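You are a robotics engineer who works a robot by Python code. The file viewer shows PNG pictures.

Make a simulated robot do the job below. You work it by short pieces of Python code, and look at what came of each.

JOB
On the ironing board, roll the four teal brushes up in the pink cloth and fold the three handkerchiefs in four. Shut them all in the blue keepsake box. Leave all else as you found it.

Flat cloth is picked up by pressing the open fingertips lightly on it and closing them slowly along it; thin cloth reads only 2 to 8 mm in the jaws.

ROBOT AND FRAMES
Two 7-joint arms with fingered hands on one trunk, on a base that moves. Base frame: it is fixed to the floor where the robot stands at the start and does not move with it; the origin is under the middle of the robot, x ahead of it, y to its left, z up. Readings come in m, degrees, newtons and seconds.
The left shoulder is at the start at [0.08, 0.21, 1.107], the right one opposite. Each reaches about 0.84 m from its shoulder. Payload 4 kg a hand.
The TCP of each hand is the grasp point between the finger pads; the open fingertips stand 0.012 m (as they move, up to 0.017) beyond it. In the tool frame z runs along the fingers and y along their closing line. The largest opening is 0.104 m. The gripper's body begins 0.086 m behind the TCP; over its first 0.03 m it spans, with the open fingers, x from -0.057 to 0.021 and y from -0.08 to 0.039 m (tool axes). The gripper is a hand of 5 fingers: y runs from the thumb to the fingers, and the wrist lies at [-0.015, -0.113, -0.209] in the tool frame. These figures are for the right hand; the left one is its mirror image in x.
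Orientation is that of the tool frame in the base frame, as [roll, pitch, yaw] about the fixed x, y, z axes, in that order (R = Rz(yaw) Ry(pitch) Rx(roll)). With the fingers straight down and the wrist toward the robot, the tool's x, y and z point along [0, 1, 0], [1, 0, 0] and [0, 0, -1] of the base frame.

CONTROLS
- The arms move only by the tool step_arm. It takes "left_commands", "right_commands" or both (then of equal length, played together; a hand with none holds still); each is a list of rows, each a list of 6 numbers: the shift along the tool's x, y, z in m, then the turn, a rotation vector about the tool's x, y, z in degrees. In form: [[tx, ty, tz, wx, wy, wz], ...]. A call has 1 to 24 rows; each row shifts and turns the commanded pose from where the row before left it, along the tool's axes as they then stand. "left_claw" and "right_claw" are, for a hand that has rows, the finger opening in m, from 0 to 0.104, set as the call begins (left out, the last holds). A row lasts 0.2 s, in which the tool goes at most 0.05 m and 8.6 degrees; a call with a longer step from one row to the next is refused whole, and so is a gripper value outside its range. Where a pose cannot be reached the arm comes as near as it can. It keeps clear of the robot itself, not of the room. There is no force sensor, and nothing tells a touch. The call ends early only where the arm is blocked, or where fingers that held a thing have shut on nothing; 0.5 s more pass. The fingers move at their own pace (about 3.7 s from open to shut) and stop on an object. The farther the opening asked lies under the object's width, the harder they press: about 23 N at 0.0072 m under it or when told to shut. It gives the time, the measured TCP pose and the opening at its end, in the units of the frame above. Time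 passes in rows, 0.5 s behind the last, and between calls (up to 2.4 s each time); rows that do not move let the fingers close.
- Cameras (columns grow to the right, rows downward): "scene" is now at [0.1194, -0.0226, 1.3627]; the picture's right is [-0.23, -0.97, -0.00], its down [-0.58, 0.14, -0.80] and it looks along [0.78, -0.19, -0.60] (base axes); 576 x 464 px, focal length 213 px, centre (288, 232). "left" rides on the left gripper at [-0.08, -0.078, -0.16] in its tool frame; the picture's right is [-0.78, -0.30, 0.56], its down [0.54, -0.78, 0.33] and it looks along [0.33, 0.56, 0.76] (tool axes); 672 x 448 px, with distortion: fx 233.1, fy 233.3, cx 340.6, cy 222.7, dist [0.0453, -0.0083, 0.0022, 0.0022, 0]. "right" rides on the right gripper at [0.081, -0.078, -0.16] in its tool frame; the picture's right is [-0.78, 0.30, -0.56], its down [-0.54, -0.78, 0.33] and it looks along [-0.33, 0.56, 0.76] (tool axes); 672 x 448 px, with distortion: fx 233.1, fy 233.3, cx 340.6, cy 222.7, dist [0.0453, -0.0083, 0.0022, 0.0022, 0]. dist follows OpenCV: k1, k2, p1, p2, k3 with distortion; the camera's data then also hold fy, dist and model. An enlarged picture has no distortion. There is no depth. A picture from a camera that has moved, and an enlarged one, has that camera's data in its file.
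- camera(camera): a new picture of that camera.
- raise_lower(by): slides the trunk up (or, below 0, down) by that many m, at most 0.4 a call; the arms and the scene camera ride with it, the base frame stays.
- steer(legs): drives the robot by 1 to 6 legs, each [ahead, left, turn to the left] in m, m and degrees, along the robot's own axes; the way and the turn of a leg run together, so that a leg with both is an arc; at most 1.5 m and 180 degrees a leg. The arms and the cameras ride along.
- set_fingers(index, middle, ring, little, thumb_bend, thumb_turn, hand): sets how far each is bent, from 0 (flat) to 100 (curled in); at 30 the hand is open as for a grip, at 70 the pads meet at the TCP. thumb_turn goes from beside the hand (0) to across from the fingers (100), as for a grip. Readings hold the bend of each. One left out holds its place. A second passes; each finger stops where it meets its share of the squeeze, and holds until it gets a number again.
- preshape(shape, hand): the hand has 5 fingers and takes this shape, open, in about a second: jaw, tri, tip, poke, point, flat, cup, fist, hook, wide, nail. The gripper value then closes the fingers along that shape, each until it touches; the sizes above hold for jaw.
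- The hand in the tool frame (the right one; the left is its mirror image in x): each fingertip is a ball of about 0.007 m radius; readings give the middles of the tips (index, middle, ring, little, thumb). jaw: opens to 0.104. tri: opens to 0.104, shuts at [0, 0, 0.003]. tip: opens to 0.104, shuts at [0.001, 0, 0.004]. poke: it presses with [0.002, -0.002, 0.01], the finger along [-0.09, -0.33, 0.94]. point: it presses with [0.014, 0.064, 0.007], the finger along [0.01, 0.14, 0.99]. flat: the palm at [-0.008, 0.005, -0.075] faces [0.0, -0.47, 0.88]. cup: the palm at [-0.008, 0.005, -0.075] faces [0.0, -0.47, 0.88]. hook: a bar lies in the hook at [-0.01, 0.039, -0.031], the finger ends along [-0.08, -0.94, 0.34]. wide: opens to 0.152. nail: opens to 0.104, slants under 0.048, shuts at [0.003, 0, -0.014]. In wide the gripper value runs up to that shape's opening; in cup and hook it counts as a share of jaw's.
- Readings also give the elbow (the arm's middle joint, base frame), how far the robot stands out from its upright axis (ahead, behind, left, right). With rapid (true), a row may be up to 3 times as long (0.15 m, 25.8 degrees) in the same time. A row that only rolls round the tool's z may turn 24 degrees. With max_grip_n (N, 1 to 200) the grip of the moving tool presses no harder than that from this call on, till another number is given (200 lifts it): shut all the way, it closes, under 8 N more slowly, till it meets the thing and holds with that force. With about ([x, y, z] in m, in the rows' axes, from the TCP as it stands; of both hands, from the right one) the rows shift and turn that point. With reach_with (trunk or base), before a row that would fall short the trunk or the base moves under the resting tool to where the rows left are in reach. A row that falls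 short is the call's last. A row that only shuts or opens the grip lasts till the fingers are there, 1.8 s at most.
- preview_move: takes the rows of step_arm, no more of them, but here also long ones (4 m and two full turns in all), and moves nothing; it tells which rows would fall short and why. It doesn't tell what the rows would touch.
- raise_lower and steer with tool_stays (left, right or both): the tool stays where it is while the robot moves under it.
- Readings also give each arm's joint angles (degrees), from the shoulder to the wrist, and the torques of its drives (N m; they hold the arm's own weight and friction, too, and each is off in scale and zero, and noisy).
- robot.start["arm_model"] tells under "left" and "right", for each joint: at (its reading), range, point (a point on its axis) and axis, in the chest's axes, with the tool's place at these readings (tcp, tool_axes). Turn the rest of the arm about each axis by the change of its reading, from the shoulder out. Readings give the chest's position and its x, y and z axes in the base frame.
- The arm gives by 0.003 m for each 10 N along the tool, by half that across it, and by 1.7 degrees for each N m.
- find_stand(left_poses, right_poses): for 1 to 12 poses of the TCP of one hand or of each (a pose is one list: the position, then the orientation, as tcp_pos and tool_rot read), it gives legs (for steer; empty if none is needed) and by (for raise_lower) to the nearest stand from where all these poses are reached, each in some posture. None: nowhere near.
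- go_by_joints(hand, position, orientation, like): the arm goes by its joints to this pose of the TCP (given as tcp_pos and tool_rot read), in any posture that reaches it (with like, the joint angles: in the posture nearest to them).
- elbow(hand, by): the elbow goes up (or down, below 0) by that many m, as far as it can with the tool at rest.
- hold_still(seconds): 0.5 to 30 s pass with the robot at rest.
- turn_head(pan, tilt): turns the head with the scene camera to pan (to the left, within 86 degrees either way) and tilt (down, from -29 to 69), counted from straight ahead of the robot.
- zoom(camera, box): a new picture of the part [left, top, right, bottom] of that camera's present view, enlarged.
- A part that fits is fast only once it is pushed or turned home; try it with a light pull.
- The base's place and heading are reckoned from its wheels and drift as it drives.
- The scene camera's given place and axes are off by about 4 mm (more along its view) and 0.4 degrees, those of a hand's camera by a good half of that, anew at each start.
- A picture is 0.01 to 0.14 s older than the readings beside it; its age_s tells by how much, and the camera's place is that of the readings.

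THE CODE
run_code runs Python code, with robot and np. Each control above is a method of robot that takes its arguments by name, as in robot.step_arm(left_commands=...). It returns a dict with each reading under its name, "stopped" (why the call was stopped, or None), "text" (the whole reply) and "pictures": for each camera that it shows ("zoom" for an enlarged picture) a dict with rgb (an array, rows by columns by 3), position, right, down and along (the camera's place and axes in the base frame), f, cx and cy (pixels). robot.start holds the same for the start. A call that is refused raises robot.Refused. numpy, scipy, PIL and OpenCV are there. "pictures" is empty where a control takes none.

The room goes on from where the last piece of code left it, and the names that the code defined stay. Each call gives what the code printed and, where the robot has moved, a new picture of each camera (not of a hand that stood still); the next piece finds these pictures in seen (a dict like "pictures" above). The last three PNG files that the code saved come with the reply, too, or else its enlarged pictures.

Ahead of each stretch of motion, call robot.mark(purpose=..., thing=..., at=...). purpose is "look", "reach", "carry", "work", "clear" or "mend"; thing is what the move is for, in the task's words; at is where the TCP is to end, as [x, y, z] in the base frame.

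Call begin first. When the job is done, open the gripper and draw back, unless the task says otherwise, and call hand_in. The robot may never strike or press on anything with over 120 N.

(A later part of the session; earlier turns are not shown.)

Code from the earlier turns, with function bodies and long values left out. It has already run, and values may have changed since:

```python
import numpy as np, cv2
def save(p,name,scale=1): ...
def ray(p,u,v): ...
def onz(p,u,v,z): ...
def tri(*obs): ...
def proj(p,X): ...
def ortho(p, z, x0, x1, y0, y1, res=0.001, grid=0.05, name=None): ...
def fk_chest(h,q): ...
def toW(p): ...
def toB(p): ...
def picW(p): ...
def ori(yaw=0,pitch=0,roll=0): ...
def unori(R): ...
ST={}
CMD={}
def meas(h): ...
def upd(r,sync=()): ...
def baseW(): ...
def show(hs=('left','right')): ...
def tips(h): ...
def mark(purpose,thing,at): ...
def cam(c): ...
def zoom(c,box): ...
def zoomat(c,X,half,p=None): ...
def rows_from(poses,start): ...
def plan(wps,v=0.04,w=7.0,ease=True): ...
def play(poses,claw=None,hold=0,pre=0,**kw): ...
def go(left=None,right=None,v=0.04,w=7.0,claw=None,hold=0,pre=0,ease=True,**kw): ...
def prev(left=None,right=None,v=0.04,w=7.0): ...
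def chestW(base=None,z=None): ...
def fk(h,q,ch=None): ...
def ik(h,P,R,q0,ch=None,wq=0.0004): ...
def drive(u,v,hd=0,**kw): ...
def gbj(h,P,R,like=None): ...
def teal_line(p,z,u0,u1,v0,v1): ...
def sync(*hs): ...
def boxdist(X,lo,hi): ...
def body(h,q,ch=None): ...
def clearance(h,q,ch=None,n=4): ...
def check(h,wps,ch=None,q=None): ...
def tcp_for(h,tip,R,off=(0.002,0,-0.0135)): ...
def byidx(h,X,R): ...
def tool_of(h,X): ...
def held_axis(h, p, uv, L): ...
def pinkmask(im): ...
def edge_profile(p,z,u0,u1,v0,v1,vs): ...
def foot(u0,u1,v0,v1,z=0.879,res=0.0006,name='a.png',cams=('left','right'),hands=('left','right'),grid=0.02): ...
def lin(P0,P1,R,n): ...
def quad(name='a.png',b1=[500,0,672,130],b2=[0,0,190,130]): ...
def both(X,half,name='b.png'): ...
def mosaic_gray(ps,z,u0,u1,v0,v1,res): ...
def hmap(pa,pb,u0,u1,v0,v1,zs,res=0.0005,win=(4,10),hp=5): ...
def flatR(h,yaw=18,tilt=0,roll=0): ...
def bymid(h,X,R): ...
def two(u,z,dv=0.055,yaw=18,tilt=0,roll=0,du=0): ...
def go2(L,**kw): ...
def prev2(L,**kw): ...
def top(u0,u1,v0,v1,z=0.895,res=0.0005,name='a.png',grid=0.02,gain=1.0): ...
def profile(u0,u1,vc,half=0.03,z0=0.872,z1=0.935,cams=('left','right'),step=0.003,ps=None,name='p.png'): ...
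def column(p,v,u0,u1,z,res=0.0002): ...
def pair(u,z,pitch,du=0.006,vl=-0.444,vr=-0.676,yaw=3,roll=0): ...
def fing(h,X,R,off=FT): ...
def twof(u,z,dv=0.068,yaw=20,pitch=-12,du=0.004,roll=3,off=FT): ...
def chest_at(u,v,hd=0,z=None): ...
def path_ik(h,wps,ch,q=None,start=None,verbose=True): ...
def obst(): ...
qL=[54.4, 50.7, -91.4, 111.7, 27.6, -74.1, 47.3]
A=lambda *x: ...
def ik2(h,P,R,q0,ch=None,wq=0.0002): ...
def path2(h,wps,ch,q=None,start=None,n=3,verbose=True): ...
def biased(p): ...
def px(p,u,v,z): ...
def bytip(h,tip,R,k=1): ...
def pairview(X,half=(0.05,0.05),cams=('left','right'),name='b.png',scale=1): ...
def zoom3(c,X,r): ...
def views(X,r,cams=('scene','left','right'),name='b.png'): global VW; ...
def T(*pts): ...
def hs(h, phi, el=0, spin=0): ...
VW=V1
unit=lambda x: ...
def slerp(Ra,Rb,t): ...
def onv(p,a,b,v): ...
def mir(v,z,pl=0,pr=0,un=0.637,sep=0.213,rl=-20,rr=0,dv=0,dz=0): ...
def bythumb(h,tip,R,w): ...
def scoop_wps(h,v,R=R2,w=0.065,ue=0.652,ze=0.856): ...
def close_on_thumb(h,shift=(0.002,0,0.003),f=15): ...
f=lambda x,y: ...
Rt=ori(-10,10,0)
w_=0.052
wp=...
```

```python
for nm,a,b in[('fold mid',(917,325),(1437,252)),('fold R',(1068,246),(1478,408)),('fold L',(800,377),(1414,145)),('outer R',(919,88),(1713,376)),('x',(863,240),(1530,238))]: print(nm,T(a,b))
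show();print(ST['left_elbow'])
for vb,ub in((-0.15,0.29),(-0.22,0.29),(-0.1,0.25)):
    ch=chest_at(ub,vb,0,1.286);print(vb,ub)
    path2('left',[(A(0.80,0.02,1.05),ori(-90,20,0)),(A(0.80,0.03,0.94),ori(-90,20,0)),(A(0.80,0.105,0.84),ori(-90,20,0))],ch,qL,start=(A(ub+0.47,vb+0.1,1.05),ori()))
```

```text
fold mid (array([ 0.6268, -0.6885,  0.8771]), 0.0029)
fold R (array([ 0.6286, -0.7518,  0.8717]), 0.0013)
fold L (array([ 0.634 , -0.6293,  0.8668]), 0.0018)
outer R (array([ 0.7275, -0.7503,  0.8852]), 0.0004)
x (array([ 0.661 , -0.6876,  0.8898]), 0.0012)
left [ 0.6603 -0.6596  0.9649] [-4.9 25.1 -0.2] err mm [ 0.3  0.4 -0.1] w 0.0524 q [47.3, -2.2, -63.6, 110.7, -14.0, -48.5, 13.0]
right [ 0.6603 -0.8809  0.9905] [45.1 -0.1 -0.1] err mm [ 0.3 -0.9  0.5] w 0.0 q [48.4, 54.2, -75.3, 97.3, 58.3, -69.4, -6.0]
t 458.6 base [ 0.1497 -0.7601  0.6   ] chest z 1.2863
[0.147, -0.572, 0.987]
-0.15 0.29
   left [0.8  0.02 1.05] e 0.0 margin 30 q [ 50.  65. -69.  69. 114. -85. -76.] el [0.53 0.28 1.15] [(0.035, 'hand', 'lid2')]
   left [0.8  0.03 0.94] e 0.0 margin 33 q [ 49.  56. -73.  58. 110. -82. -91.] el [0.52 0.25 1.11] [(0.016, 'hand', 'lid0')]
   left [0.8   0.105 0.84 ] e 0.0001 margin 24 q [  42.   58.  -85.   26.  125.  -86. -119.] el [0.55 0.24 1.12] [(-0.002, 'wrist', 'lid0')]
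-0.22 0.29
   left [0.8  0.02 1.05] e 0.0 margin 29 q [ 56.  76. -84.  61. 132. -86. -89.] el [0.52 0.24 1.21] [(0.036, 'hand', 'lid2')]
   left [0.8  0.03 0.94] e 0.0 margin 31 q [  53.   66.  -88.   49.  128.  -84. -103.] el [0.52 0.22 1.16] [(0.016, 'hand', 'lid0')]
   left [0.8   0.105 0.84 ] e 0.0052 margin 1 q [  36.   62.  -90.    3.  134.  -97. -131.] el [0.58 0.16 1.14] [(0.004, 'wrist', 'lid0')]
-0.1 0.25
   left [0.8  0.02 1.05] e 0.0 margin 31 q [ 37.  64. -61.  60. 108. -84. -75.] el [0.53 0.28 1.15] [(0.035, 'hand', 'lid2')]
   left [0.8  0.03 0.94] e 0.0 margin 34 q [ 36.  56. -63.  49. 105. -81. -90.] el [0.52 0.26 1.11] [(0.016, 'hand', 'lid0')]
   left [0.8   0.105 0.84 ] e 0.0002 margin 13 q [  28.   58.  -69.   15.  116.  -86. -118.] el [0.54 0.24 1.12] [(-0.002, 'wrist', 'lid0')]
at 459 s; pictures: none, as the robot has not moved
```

```python
R2=ori(0,56,0);w_=0.06
wp=[(A(0.615,-0.68,0.92),ori(0,45,0))]+[bythumb('left',p,R2,w_) for p in([0.612,-0.69,0.853],[0.637,-0.69,0.848],[0.642,-0.69,0.862],[0.643,-0.69,0.878])]
r=prev(left=wp)
if 'every row' in r['text']:
    go(left=wp,v=[0.03,0.02,0.01,0.007,0.007],w=6,claw={'left':w_});show(['left']);print(tips('left')[[0,4]].round(4))
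    views([0.665,-0.69,0.89],np.array([0.05,0.07,0.02]),('left','right'),'a.png')
```

```text
8 rows; every row is in reach
left fingertips at the last pose, as now bent (base frame): [[0.613, -0.753, 0.936], [0.551, -0.738, 0.934], [0.544, -0.721, 0.936], [0.539, -0.71, 0.939], [0.575, -0.749, 0.881]]
left [ 0.662  -0.6897  0.9117] [ 0.1 55.8  0.2] err mm [0.1 0.3 0.4] w 0.0601 q [-25.2, -8.8, -6.2, 83.9, -118.2, -35.9, 120.5]
t 463.5 base [ 0.1497 -0.7601  0.6   ] chest z 1.287
[[ 0.6858 -0.6901  0.94  ]
 [ 0.6433 -0.6877  0.8784]]
offsets [  0 672]
at 463 s; pictures: scene, left, a.png
```

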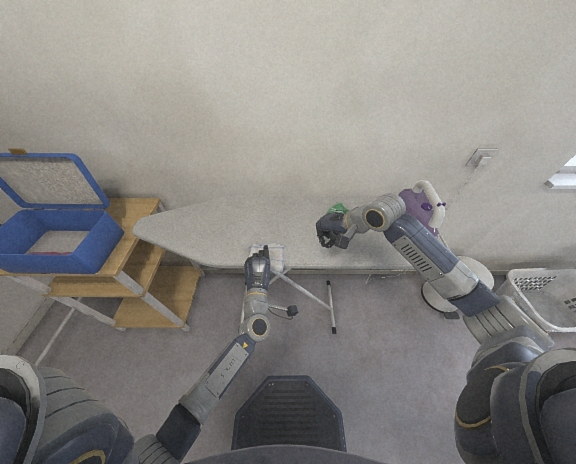

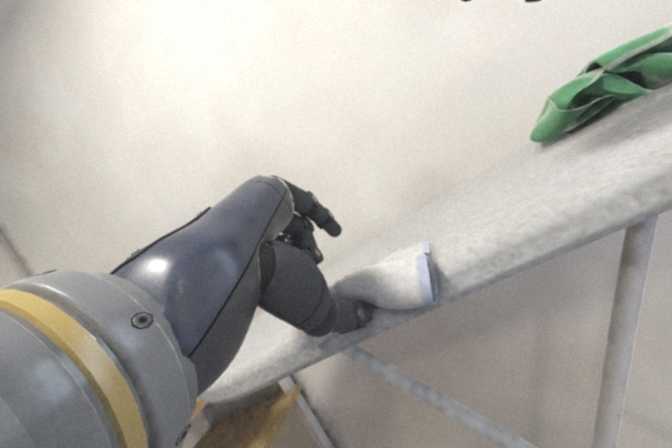

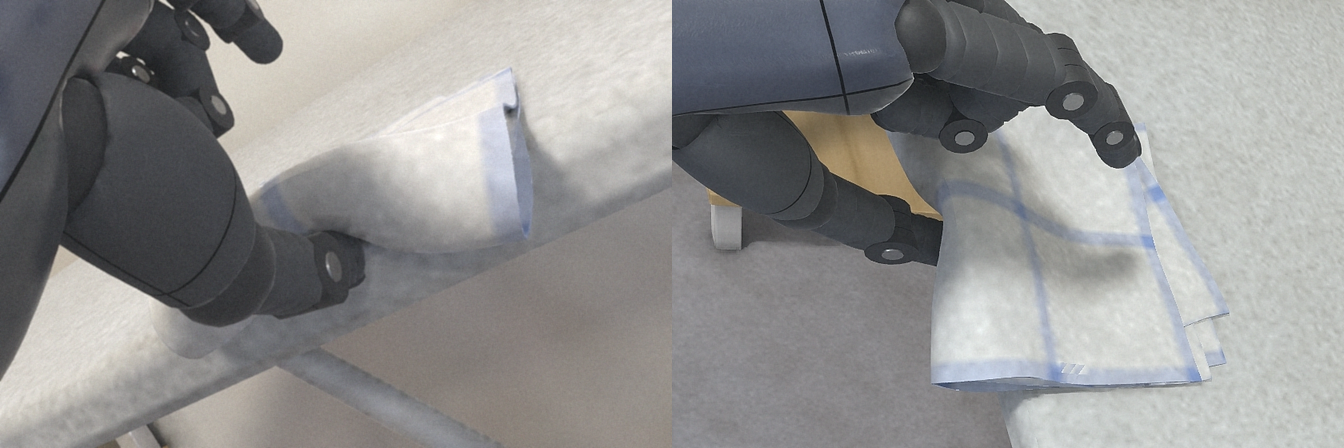

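```python
zl,zr=VW[0];th=tips('left')[4]
print(proj(zl,th),proj(zr,th)+[672,0])
def onv(p,a,b,v):
    o,d=ray(p,a,b);return (o+d*(v-o[1])/d[1]).round(4)
print('fold tip',onz(zr,938-672,235,0.892).round(4),onz(zr,938-672,235,0.898).round(4),'R',T((527,236),(932,383)))
print('stripe',onv(zl,265,195,-0.688),onv(zl,292,228,-0.688),onv(zr,943-672,188,-0.688))
```

```text
[[334.1429 266.7528]] [[941.3563 248.7748]]
fold tip [ 0.6388 -0.6917  0.892 ] [ 0.6367 -0.6961  0.898 ] R (array([ 0.6292, -0.7391,  0.871 ]), 0.0018)
stripe [ 0.6329 -0.688   0.9074] [ 0.6351 -0.688   0.8957] [ 0.6378 -0.688   0.9119]
at 463 s; pictures: none, as the robot has not moved
```

```python
close_on_thumb('left',(0.005,0,0.005));show(['left']);print(tips('left')[[0,4]].round(4))
views([0.665,-0.69,0.89],np.array([0.05,0.07,0.02]),('left','right'),'b.png')
mark('carry','white handkerchief',A(0.80,0.195,0.845))
wp=[(A(0.66,-0.69,0.93),ori(0,48,0)),(A(0.685,-0.685,1.0),ori(-3,35,0)),(A(0.69,-0.68,1.03),ori(-5,28,0))]
r=prev(left=wp)
go(left=wp,v=0.018,w=5);show(['left'])
views([0.71,-0.685,0.975],np.array([0.05,0.07,0.06]),('scene','left','right'),'a.png')
```

```text
left [ 0.6506 -0.6895  0.8928] [ 0.2 56.   0.2] err mm [0.4 0.5 1.1] w 0.0 q [-26.5, -9.7, -6.1, 80.8, -121.9, -39.1, 125.4]
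t 466.5 base [ 0.1497 -0.7601  0.6   ] chest z 1.287
[[ 0.6533 -0.6909  0.892 ]
 [ 0.6433 -0.6896  0.8797]]
offsets [  0 672]
6 rows; every row is in reach
left fingertips at the last pose, as now bent (base frame): [[0.623, -0.746, 1.028], [0.593, -0.729, 1.076], [0.59, -0.713, 1.081], [0.588, -0.701, 1.086], [0.609, -0.742, 1.021]]
left [ 0.6894 -0.6799  1.0301] [-5.  27.8  0.1] err mm [-0.6  0.1  0.1] w 0.0006 q [-15.2, 10.3, -5.8, 111.5, -16.0, -58.8, 16.1]
t 469.2 base [ 0.1497 -0.7601  0.6   ] chest z 1.287
offsets [   0  576 1248]
at 470 s; pictures: scene, left, b.png, a.png
```

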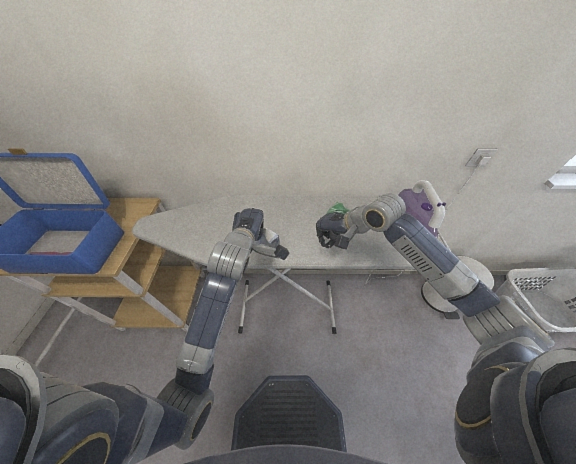

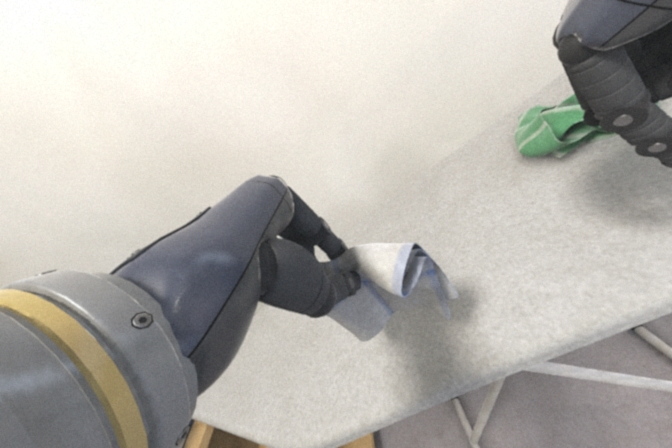

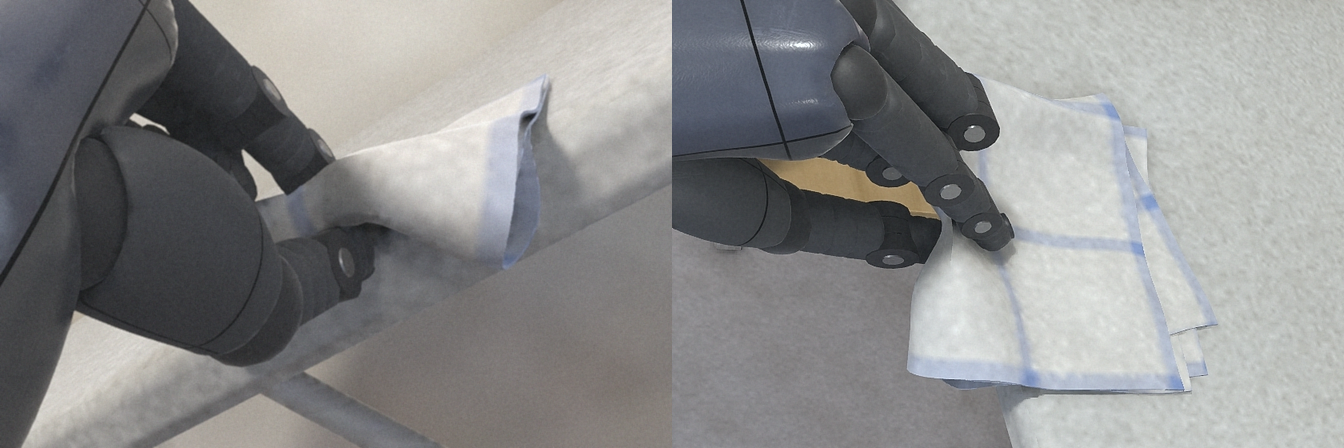

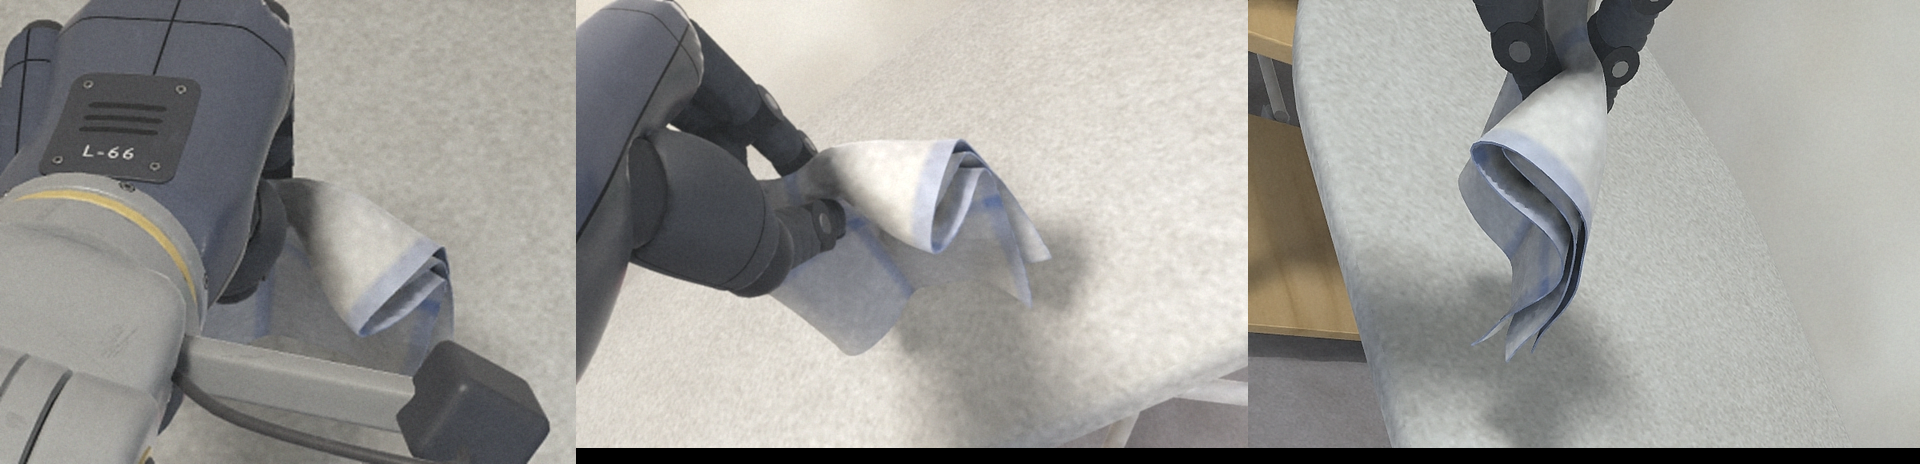

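```python
wpL=[(A(0.68,-0.63,1.055),ori(-45,10,0)),(A(0.645,-0.52,1.06),ori(-90,-8,4))]
wpR=[(A(0.63,-0.94,0.995),ori(35,0,0)),(A(0.60,-1.0,1.0),ori(25,0,0))]
r=prev(left=wpL,right=wpR)
ch=chest_at(0.30,0.02,0,1.286)
path2('left',[(A(0.795,0.26,1.06),ori(-90,-8,4)),(A(0.80,0.275,0.915),ori(-90,-10,5)),(A(0.805,0.19,0.835),ori(-90,-28,5))],ch,qL,start=(A(0.77,0.16,1.05),ori()));
```

```text
15 rows; every row is in reach
left fingertips at the last pose, as now bent (base frame): [[0.589, -0.581, 1.056], [0.595, -0.587, 1.119], [0.611, -0.587, 1.127], [0.622, -0.588, 1.133], [0.592, -0.566, 1.059]]
right fingertips at the last pose, as now bent (base frame): [[0.503, -1.05, 0.997], [0.499, -1.064, 1.054], [0.502, -1.08, 1.061], [0.505, -1.091, 1.067], [0.494, -1.058, 0.999]]
   left [0.795 0.26  1.06 ] e 0.0 margin 30 q [ 55.  79. -78.  81. 102. -85. -66.] el [0.53 0.48 1.22] [(0.045, 'hand', 'lid2')]
   left [0.8   0.275 0.915] e 0.0 margin 42 q [ 56.  66. -88.  74.  91. -73. -78.] el [0.52 0.46 1.16] [(0.013, 'hand', 'bleft')]
   left [0.805 0.19  0.835] e 0.0 margin 49 q [ 34.  63. -98.  69.  71. -65. -54.] el [0.59 0.39 1.15] [(0.013, 'hand', 'bback')]
at 470 s; pictures: scene
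```

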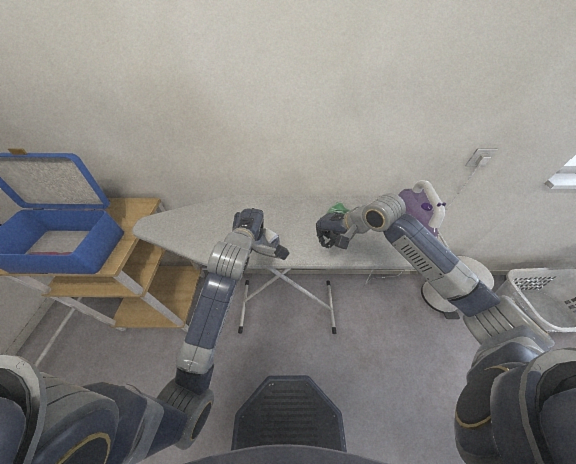

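```python
go(left=wpL,right=wpR,w=7);show();print(ST['left_elbow'])
drive(0.30,0.02,0);show();print(toW(ST['left_elbow']).round(3))
top(0.62,0.92,-0.08,0.36,z=0.932,name='a.png')
```

```text
left [ 0.6455 -0.5191  1.0599] [-89.9  -8.    3.8] err mm [ 0.5  0.9 -0.1] w 0.0003 q [35.9, 54.0, -32.8, 81.0, 64.5, -115.4, -70.1]
right [ 0.6001 -1.0002  1.0012] [25.1  0.3  0.2] err mm [ 0.1 -0.2  1.2] w 0.0006 q [77.8, 47.3, -79.8, 114.0, 52.4, -75.9, -0.5]
t 473.3 base [ 0.1497 -0.7601  0.6   ] chest z 1.2868
[0.369, -0.444, 1.097]
left [0.8004 0.2489 1.0605] [-90.4  -8.    3.8] err mm [0. 0. 0.] w 0.0003 q [36.0, 53.8, -32.6, 81.3, 64.5, -115.5, -70.0]
right [ 0.751  -0.2319  1.0009] [24.5  0.1 -0.1] err mm [0. 0. 0.] w 0.0009 q [77.7, 47.4, -79.8, 114.1, 52.1, -76.1, -0.4]
t 477.7 base [ 0.3031  0.0141 -0.1   ] chest z 1.2868
[0.567 0.365 1.096]
at 478 s; pictures: scene, right, left, a.png
```

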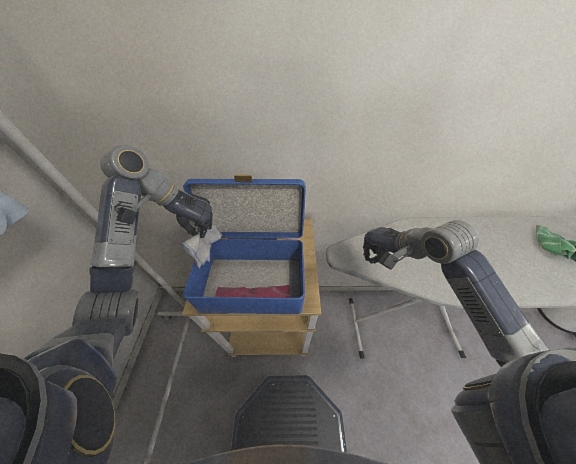

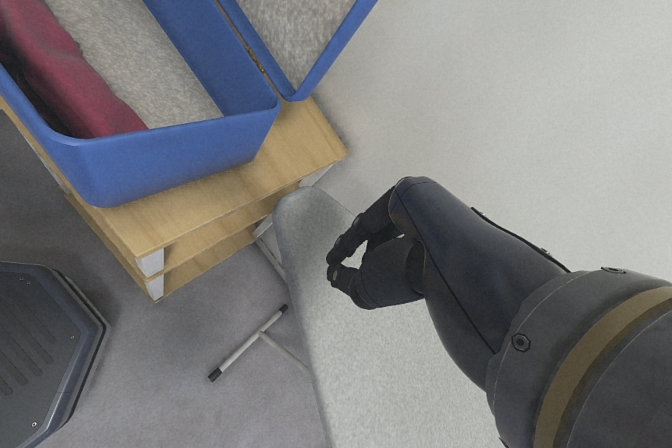

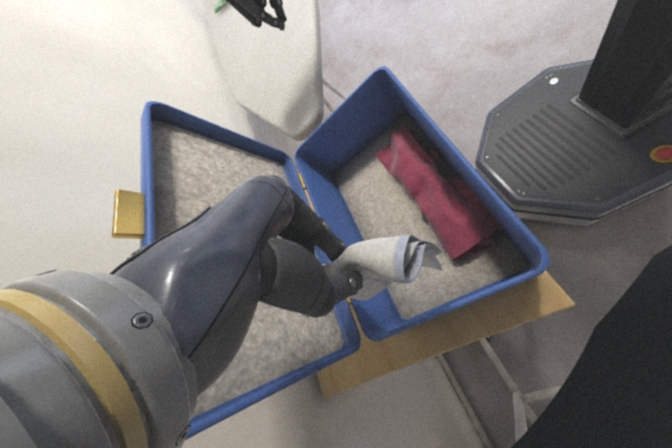

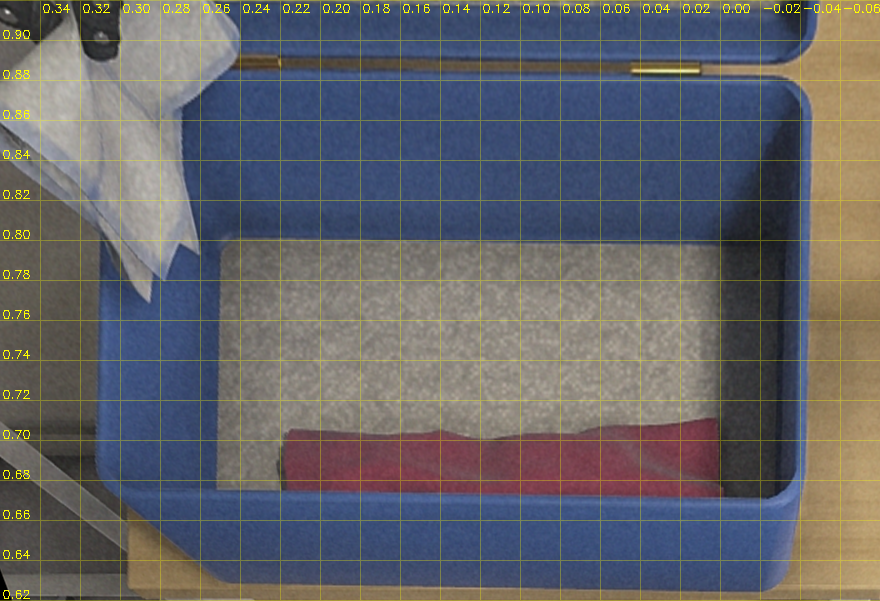

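```python
views([0.80,0.255,1.0],np.array([0.075,0.04,0.065]),('scene','left'),'a.png')
```

```text
offsets [  0 576]
at 478 s; pictures: a.png
```

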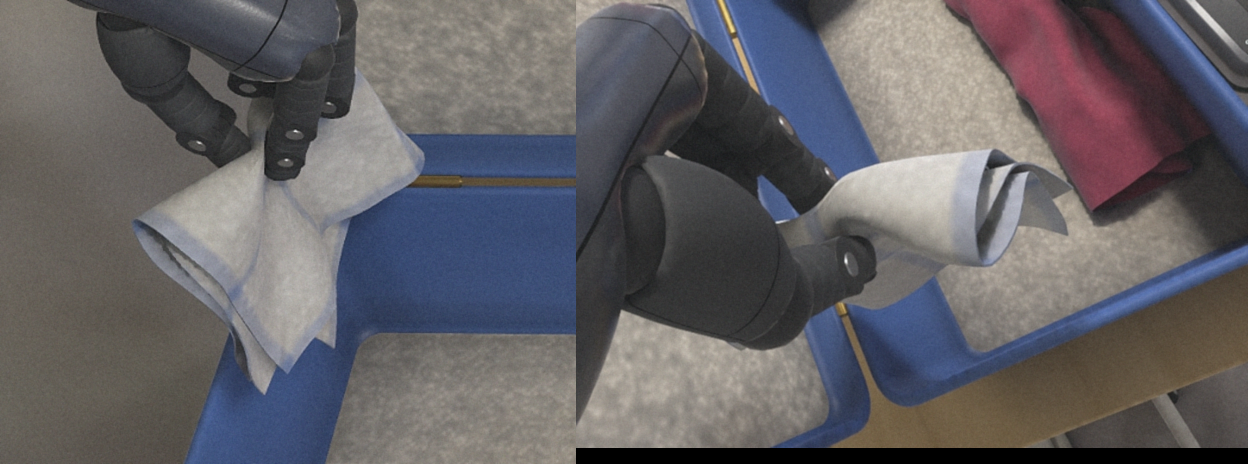

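```python
wp=[(A(0.808,0.262,0.97),ori(-90,-4,6)),(A(0.81,0.262,0.928),ori(-90,0,6)),(A(0.81,0.243,0.90),ori(-90,0,6)),(A(0.81,0.212,0.868),ori(-90,0,6))]
r=prev(left=wp)
path2('left',wp,None,start=CMD['left'],n=1);
if 'every row' in r['text']:
    go(left=wp,v=[0.025,0.015,0.012,0.012]);show(['left'])
    views([0.81,0.235,0.835],np.array([0.075,0.07,0.035]),('scene','left'),'a.png')
```

```text
7 rows; every row is in reach
left fingertips at the last pose, as now bent (base frame): [[0.825, 0.13, 0.865], [0.83, 0.134, 0.927], [0.845, 0.134, 0.936], [0.857, 0.134, 0.942], [0.828, 0.146, 0.865]]
   left [0.808 0.262 0.97 ] e 0.0001 margin 25 q [ 53.  56. -65.  76.  82. -90. -79.] el [0.52 0.43 1.11] [(0.022, 'hand', 'lid1')]
   left [0.81  0.262 0.928] e 0.0 margin 30 q [ 54.  53. -68.  70.  84. -85. -86.] el [0.51 0.42 1.1 ] [(0.01, 'hand', 'lid0')]
   left [0.81  0.243 0.9  ] e 0.0 margin 34 q [ 53.  50. -69.  68.  82. -81. -87.] el [0.51 0.41 1.09] [(0.01, 'hand', 'lid0')]
   left [0.81  0.212 0.868] e 0.0 margin 39 q [ 50.  47. -71.  67.  80. -76. -86.] el [0.51 0.4  1.08] [(0.01, 'hand', 'bback')]
left [0.8102 0.2128 0.8671] [-90.2  -0.    5.8] err mm [ 0.2  0.8 -0.9] w 0.0003 q [39.9, 36.4, -44.5, 67.1, 61.6, -88.5, -90.5]
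t 481.3 base [ 0.3031  0.0144 -0.1   ] chest z 1.2866
offsets [  0 576]
at 481 s; pictures: scene, left, a.png
```

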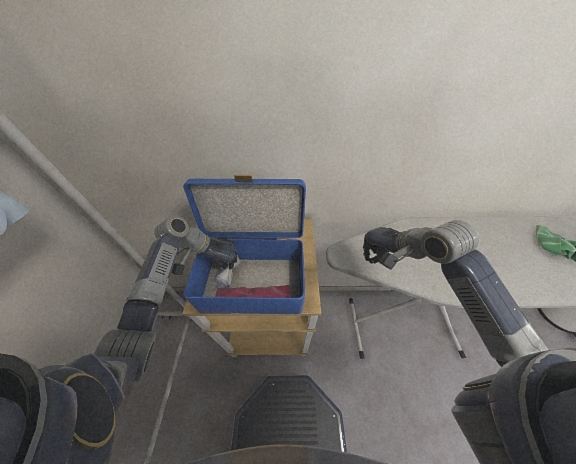

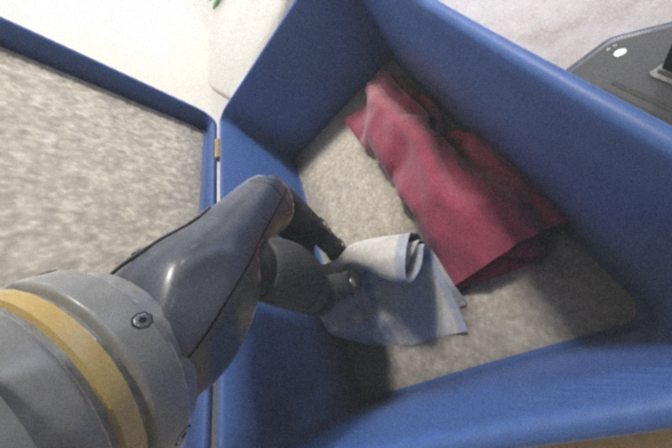

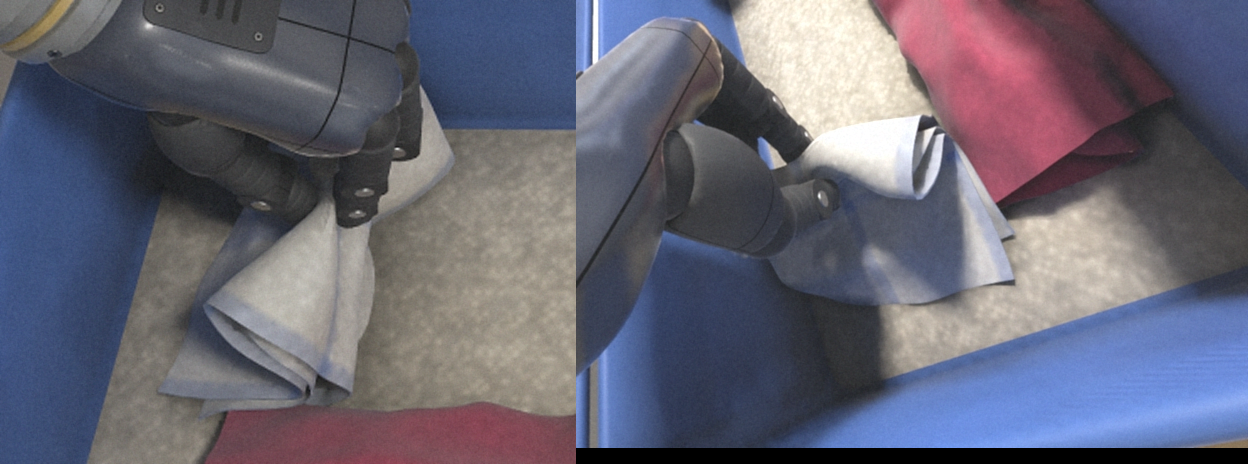

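```python
wp=[(A(0.81,0.195,0.853),ori(-72,-10,8)),(A(0.808,0.185,0.84),ori(-58,-18,12))]
path2('left',wp,None,start=CMD['left'],n=1);r=prev(left=wp)
go(left=wp,v=0.01,w=5);show(['left'])
views([0.81,0.22,0.83],np.array([0.075,0.07,0.03]),('scene','left'),'a.png')
```

```text
left [0.81  0.195 0.853] e 0.0 margin 35 q [ 38.  29. -47.  78.  42. -80. -67.] el [0.48 0.32 1.02] [(0.003, 'hand', 'lid0')]
   left [0.808 0.185 0.84 ] e 0.0 margin 38 q [ 32.  27. -50.  80.  25. -77. -47.] el [0.48 0.3  1.01] [(-0.002, 'hand', 'bback')]
7 rows; every row is in reach
left fingertips at the last pose, as now bent (base frame): [[0.821, 0.104, 0.835], [0.826, 0.089, 0.896], [0.84, 0.094, 0.907], [0.85, 0.098, 0.914], [0.816, 0.118, 0.84]]
left [0.8082 0.185  0.8393] [-58.1 -18.2  11.8] err mm [ 0.2 -0.  -0.7] w 0.0003 q [33.3, 26.7, -50.6, 80.8, 25.9, -77.0, -46.6]
t 483.5 base [ 0.3031  0.0144 -0.1   ] chest z 1.2866
offsets [  0 576]
at 484 s; pictures: scene, left, a.png
```

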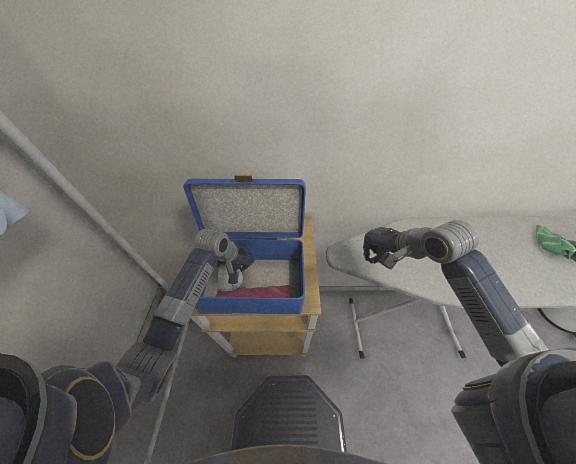

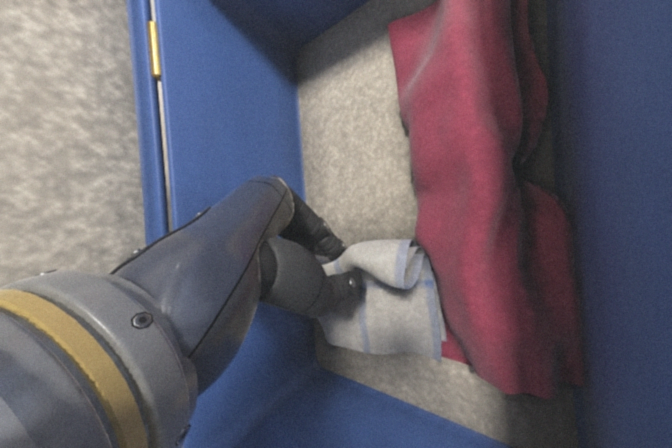

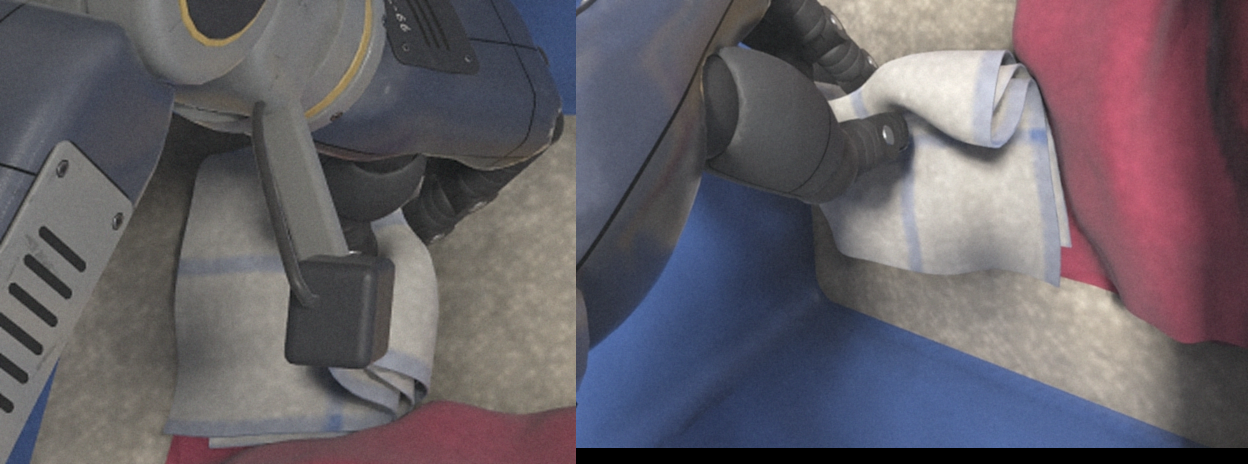

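```python
mark('clear','white handkerchief',A(0.80,0.17,0.86))
P0,R0_=CMD['left'];R1=ori(-70,-15,10)
ps=[(P0+(A(0.802,0.172,0.843)-P0)*t,slerp(R0_,R1,t)) for t in np.linspace(0,1,7)[1:]]
play({'left':ps},claw={'left':0.036});show(['left']);print(tips('left')[[0,4]].round(3))
views([0.81,0.21,0.83],np.array([0.075,0.07,0.03]),('scene','left'),'a.png')
```

```text
left [0.8023 0.1724 0.8424] [-70.1 -15.   10.1] err mm [ 0.3  0.4 -0.6] w 0.0369 q [34.9, 27.0, -50.7, 80.8, 33.9, -78.1, -59.1]
t 485.3 base [ 0.3031  0.0144 -0.1   ] chest z 1.2866
[[0.812 0.15  0.832]
 [0.794 0.197 0.846]]
offsets [  0 576]
at 485 s; pictures: scene, left, a.png
```

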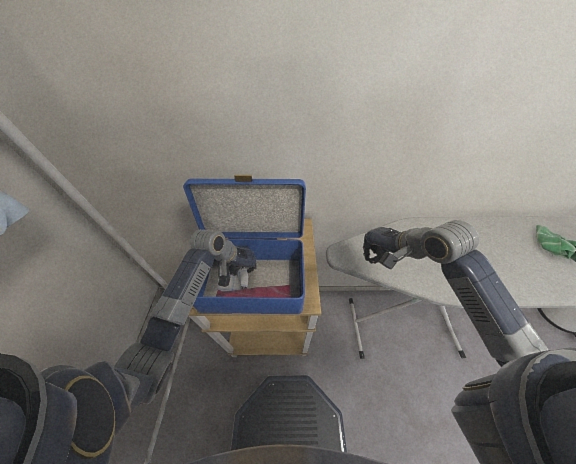

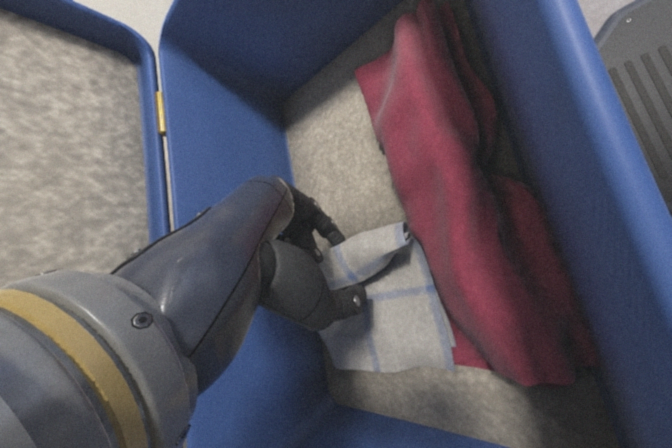

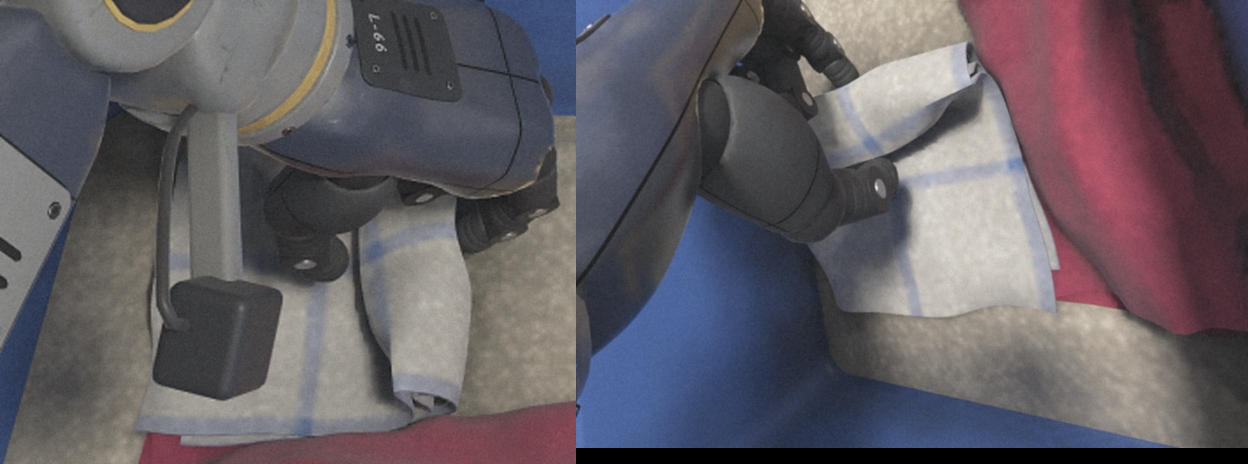

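```python
wp=[(A(0.798,0.15,0.855),ori(-73,-13,9)),(A(0.785,0.145,0.92),ori(-65,-10,5)),(A(0.765,0.16,1.0),ori(-40,-8,0))]
path2('left',wp,None,start=CMD['left'],n=1)
go(left=wp,v=[0.012,0.025,0.03]);show(['left'])
views([0.81,0.21,0.82],np.array([0.075,0.08,0.02]),('scene','left'),'a.png')
top(0.66,0.92,-0.08,0.34,z=0.815,name='b.png')
```

```text
left [0.798 0.15  0.855] e 0.0 margin 36 q [ 33.  28. -50.  82.  37. -79. -59.] el [0.49 0.3  1.02] [(0.016, 'hand', 'lid0')]
   left [0.785 0.145 0.92 ] e 0.0 margin 30 q [ 39.  34. -58.  91.  44. -85. -41.] el [0.5  0.34 1.03] [(0.025, 'hand', 'lid0')]
   left [0.765 0.16  1.   ] e 0.0 margin 30 q [ 51.  50. -71. 105.  53. -85.  -0.] el [0.51 0.41 1.09] [(0.053, 'hand', 'lid1')]
left [0.7652 0.1606 1.0003] [-40.1  -7.9  -0.1] err mm [0.2 0.6 0.3] w 0.0369 q [32.9, 31.8, -40.3, 106.0, 35.8, -100.5, -16.1]
t 488.1 base [ 0.3031  0.0144 -0.1   ] chest z 1.2866
offsets [  0 576]
at 488 s; pictures: scene, left, a.png, b.png
```

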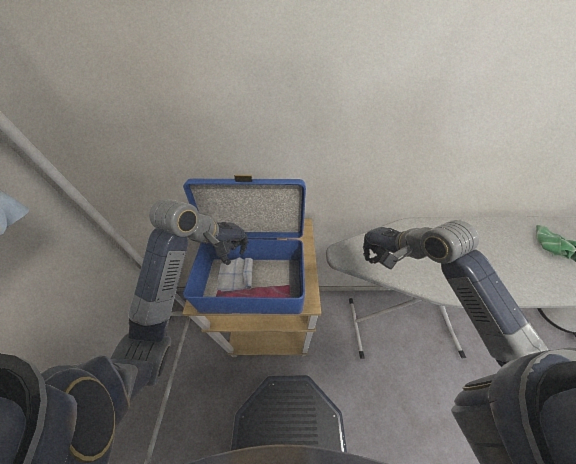

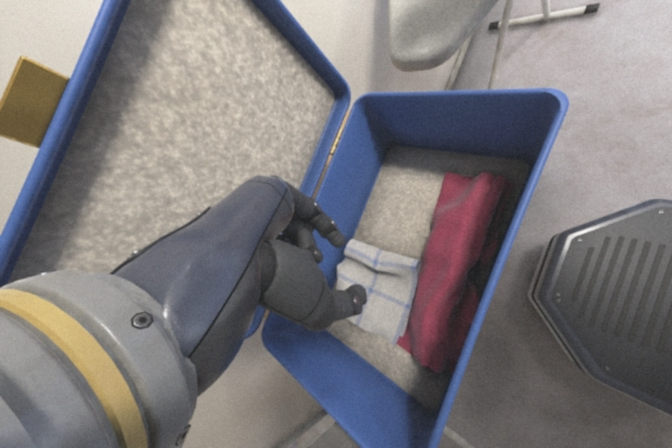

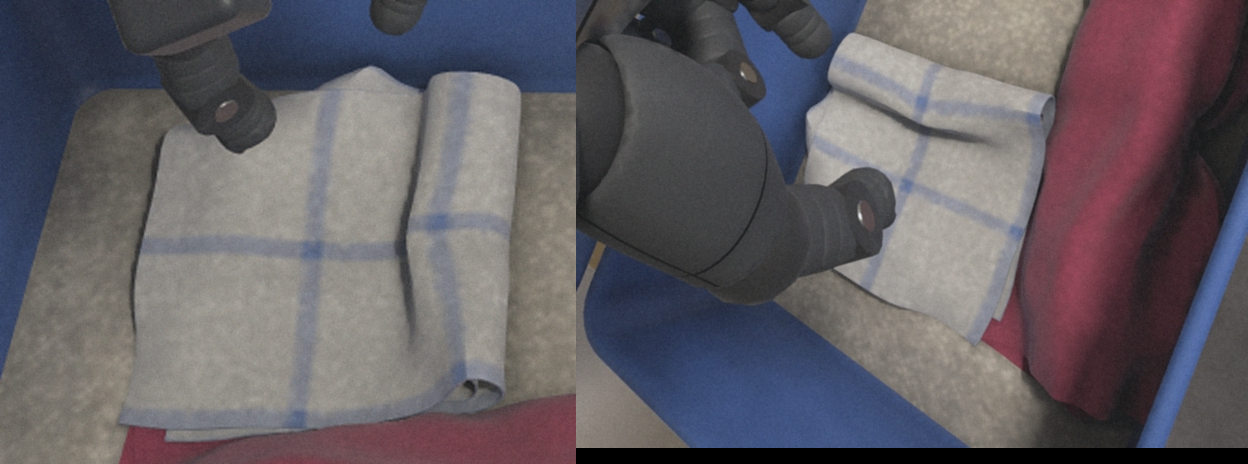

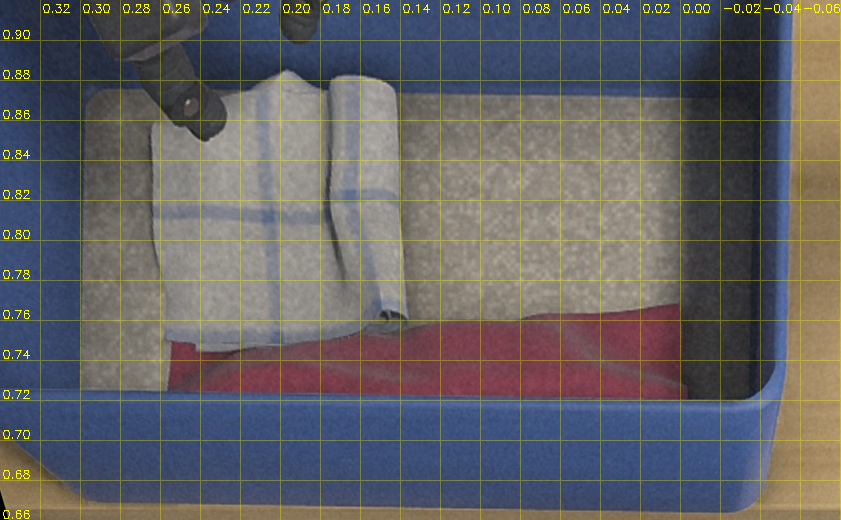

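```python
views([0.755,0.20,0.82],np.array([0.02,0.07,0.015]),('scene','left'),'a.png');Va=VW
views([0.87,0.20,0.82],np.array([0.02,0.07,0.015]),('scene','left'),'b.png');Vb=VW
z=zoom3('right',[0.81,0.20,0.83],np.array([0.07,0.07,0.03]));save(z,'c.png')
```

```text
offsets [  0 576]
offsets [  0 576]
at 488 s; pictures: a.png, b.png, c.png
```

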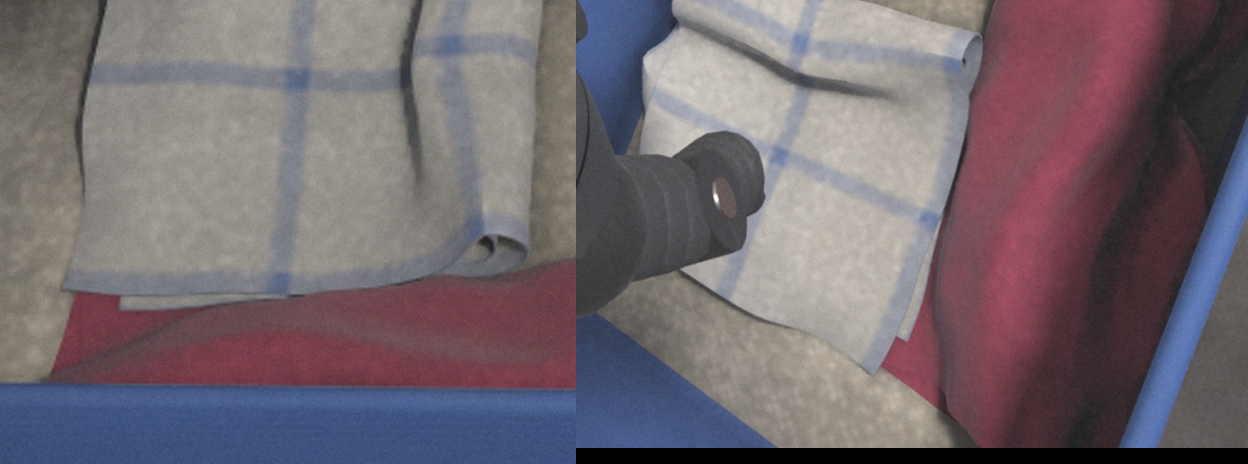

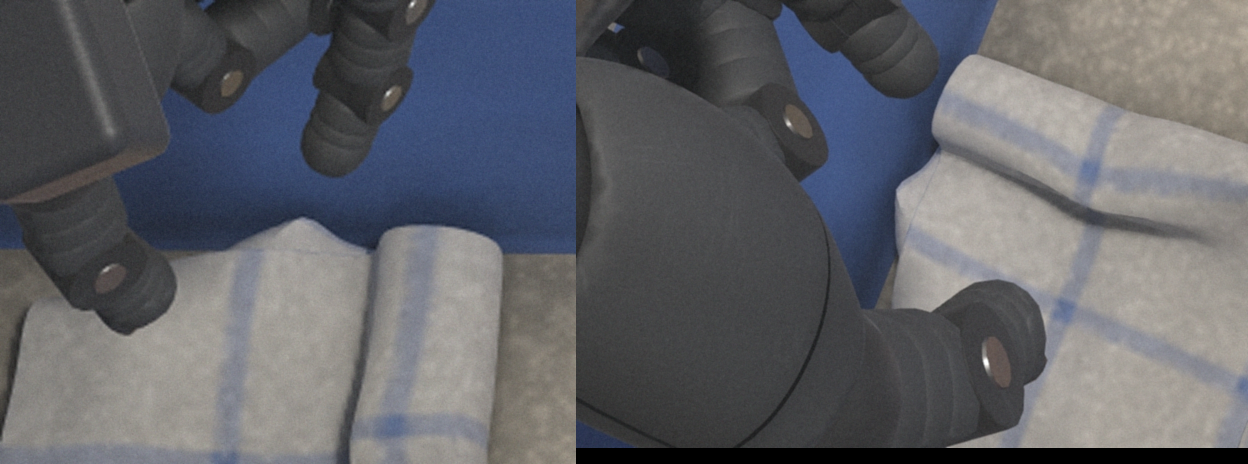

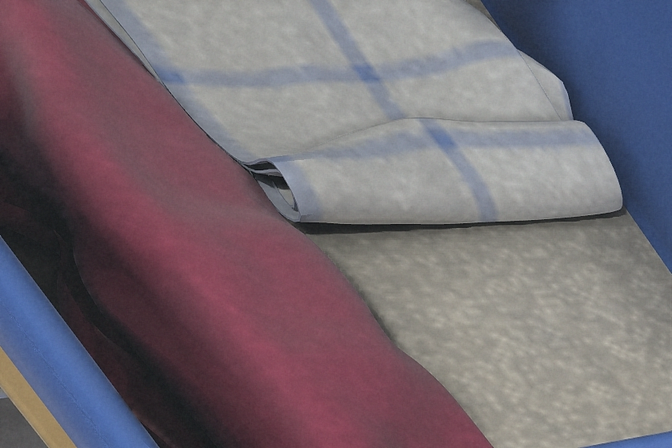

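```python
Rb=ori(0,0,3)
wp=[(A(0.795,0.195,0.92),ori(-10,-2,3)),(A(0.808,0.206,0.845),Rb),(A(0.808,0.206,0.8245),Rb)]
path2('left',wp,None,start=CMD['left'],n=1);r=prev(left=wp)
mark('mend','white handkerchief',A(0.808,0.168,0.8245))
go(left=wp,v=[0.03,0.025,0.008],claw={'left':0.04});show(['left']);print(tips('left')[[0,4]].round(4))
```

```text
left [0.795 0.195 0.92 ] e 0.0 margin 36 q [ 35.  15. -42. 103.   8. -79.  -1.] el [0.43 0.27 0.99] [(0.023, 'hand', 'lid0')]
   left [0.808 0.206 0.845] e 0.0 margin 52 q [ 35.   9. -41.  92.  -2. -63.   8.] el [0.4  0.25 0.99] [(0.011, 'hand', 'bback')]
   left [0.808 0.206 0.824] e 0.0 margin 56 q [ 35.   8. -41.  89.  -2. -59.   8.] el [0.4  0.25 0.99] [(0.011, 'hand', 'bback')]
9 rows; every row is in reach
left fingertips at the last pose, as now bent (base frame): [[0.85, 0.124, 0.82], [0.822, 0.133, 0.871], [0.82, 0.149, 0.88], [0.819, 0.161, 0.888], [0.799, 0.129, 0.821]]
left [0.808  0.2061 0.8242] [-0.1 -0.2  2.8] err mm [ 0.   0.1 -0.3] w 0.0394 q [34.4, 7.7, -40.3, 89.5, -1.9, -59.0, 6.9]
t 490.7 base [ 0.3031  0.0144 -0.1   ] chest z 1.2866
[[0.8351 0.2061 0.8199]
 [0.7799 0.2059 0.8215]]
at 491 s; pictures: scene, left
```

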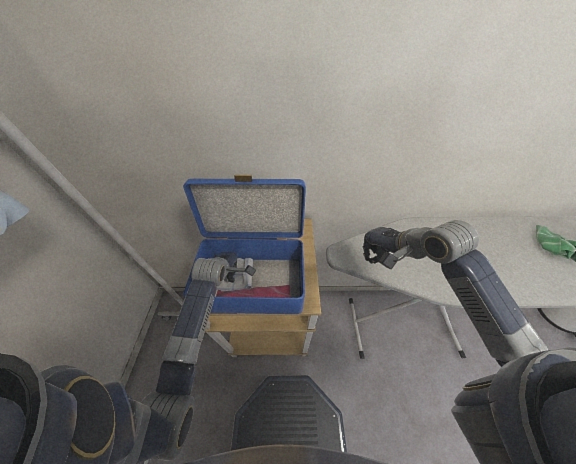

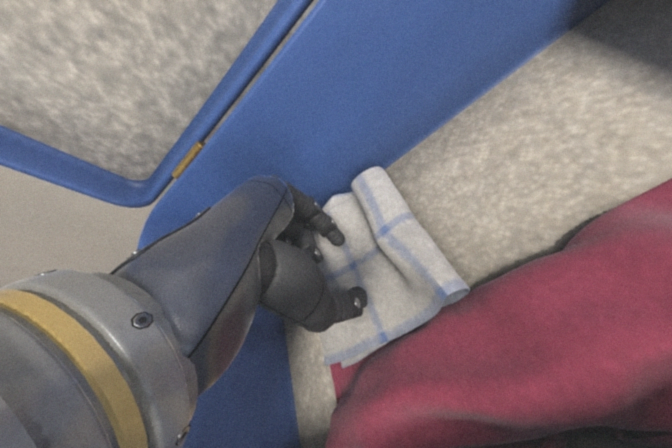

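```python
Rb=ori(0,1.5,3)
go(left=[(A(0.808,0.206,0.8212),Rb)],v=0.004);show(['left'])
go(left=[(A(0.808,0.186,0.8212),Rb)],v=0.007);show(['left'])
views([0.81,0.19,0.82],np.array([0.07,0.08,0.02]),('scene','left','right'),'a.png')
```

```text
left [0.8082 0.206  0.8215] [-0.1  1.2  2.9] err mm [0.2 0.  0.3] w 0.0394 q [34.8, 6.3, -40.1, 89.5, -2.7, -56.5, 6.4]
t 491.5 base [ 0.3031  0.0144 -0.1   ] chest z 1.2866
left [0.8087 0.1865 0.8216] [-0.1  1.5  2.9] err mm [0.7 0.5 0.4] w 0.0381 q [32.2, 6.6, -41.4, 89.3, -5.5, -56.6, 11.1]
t 492.8 base [ 0.3031  0.0144 -0.1   ] chest z 1.2866
offsets [   0  576 1248]
at 493 s; pictures: scene, left, a.png
```

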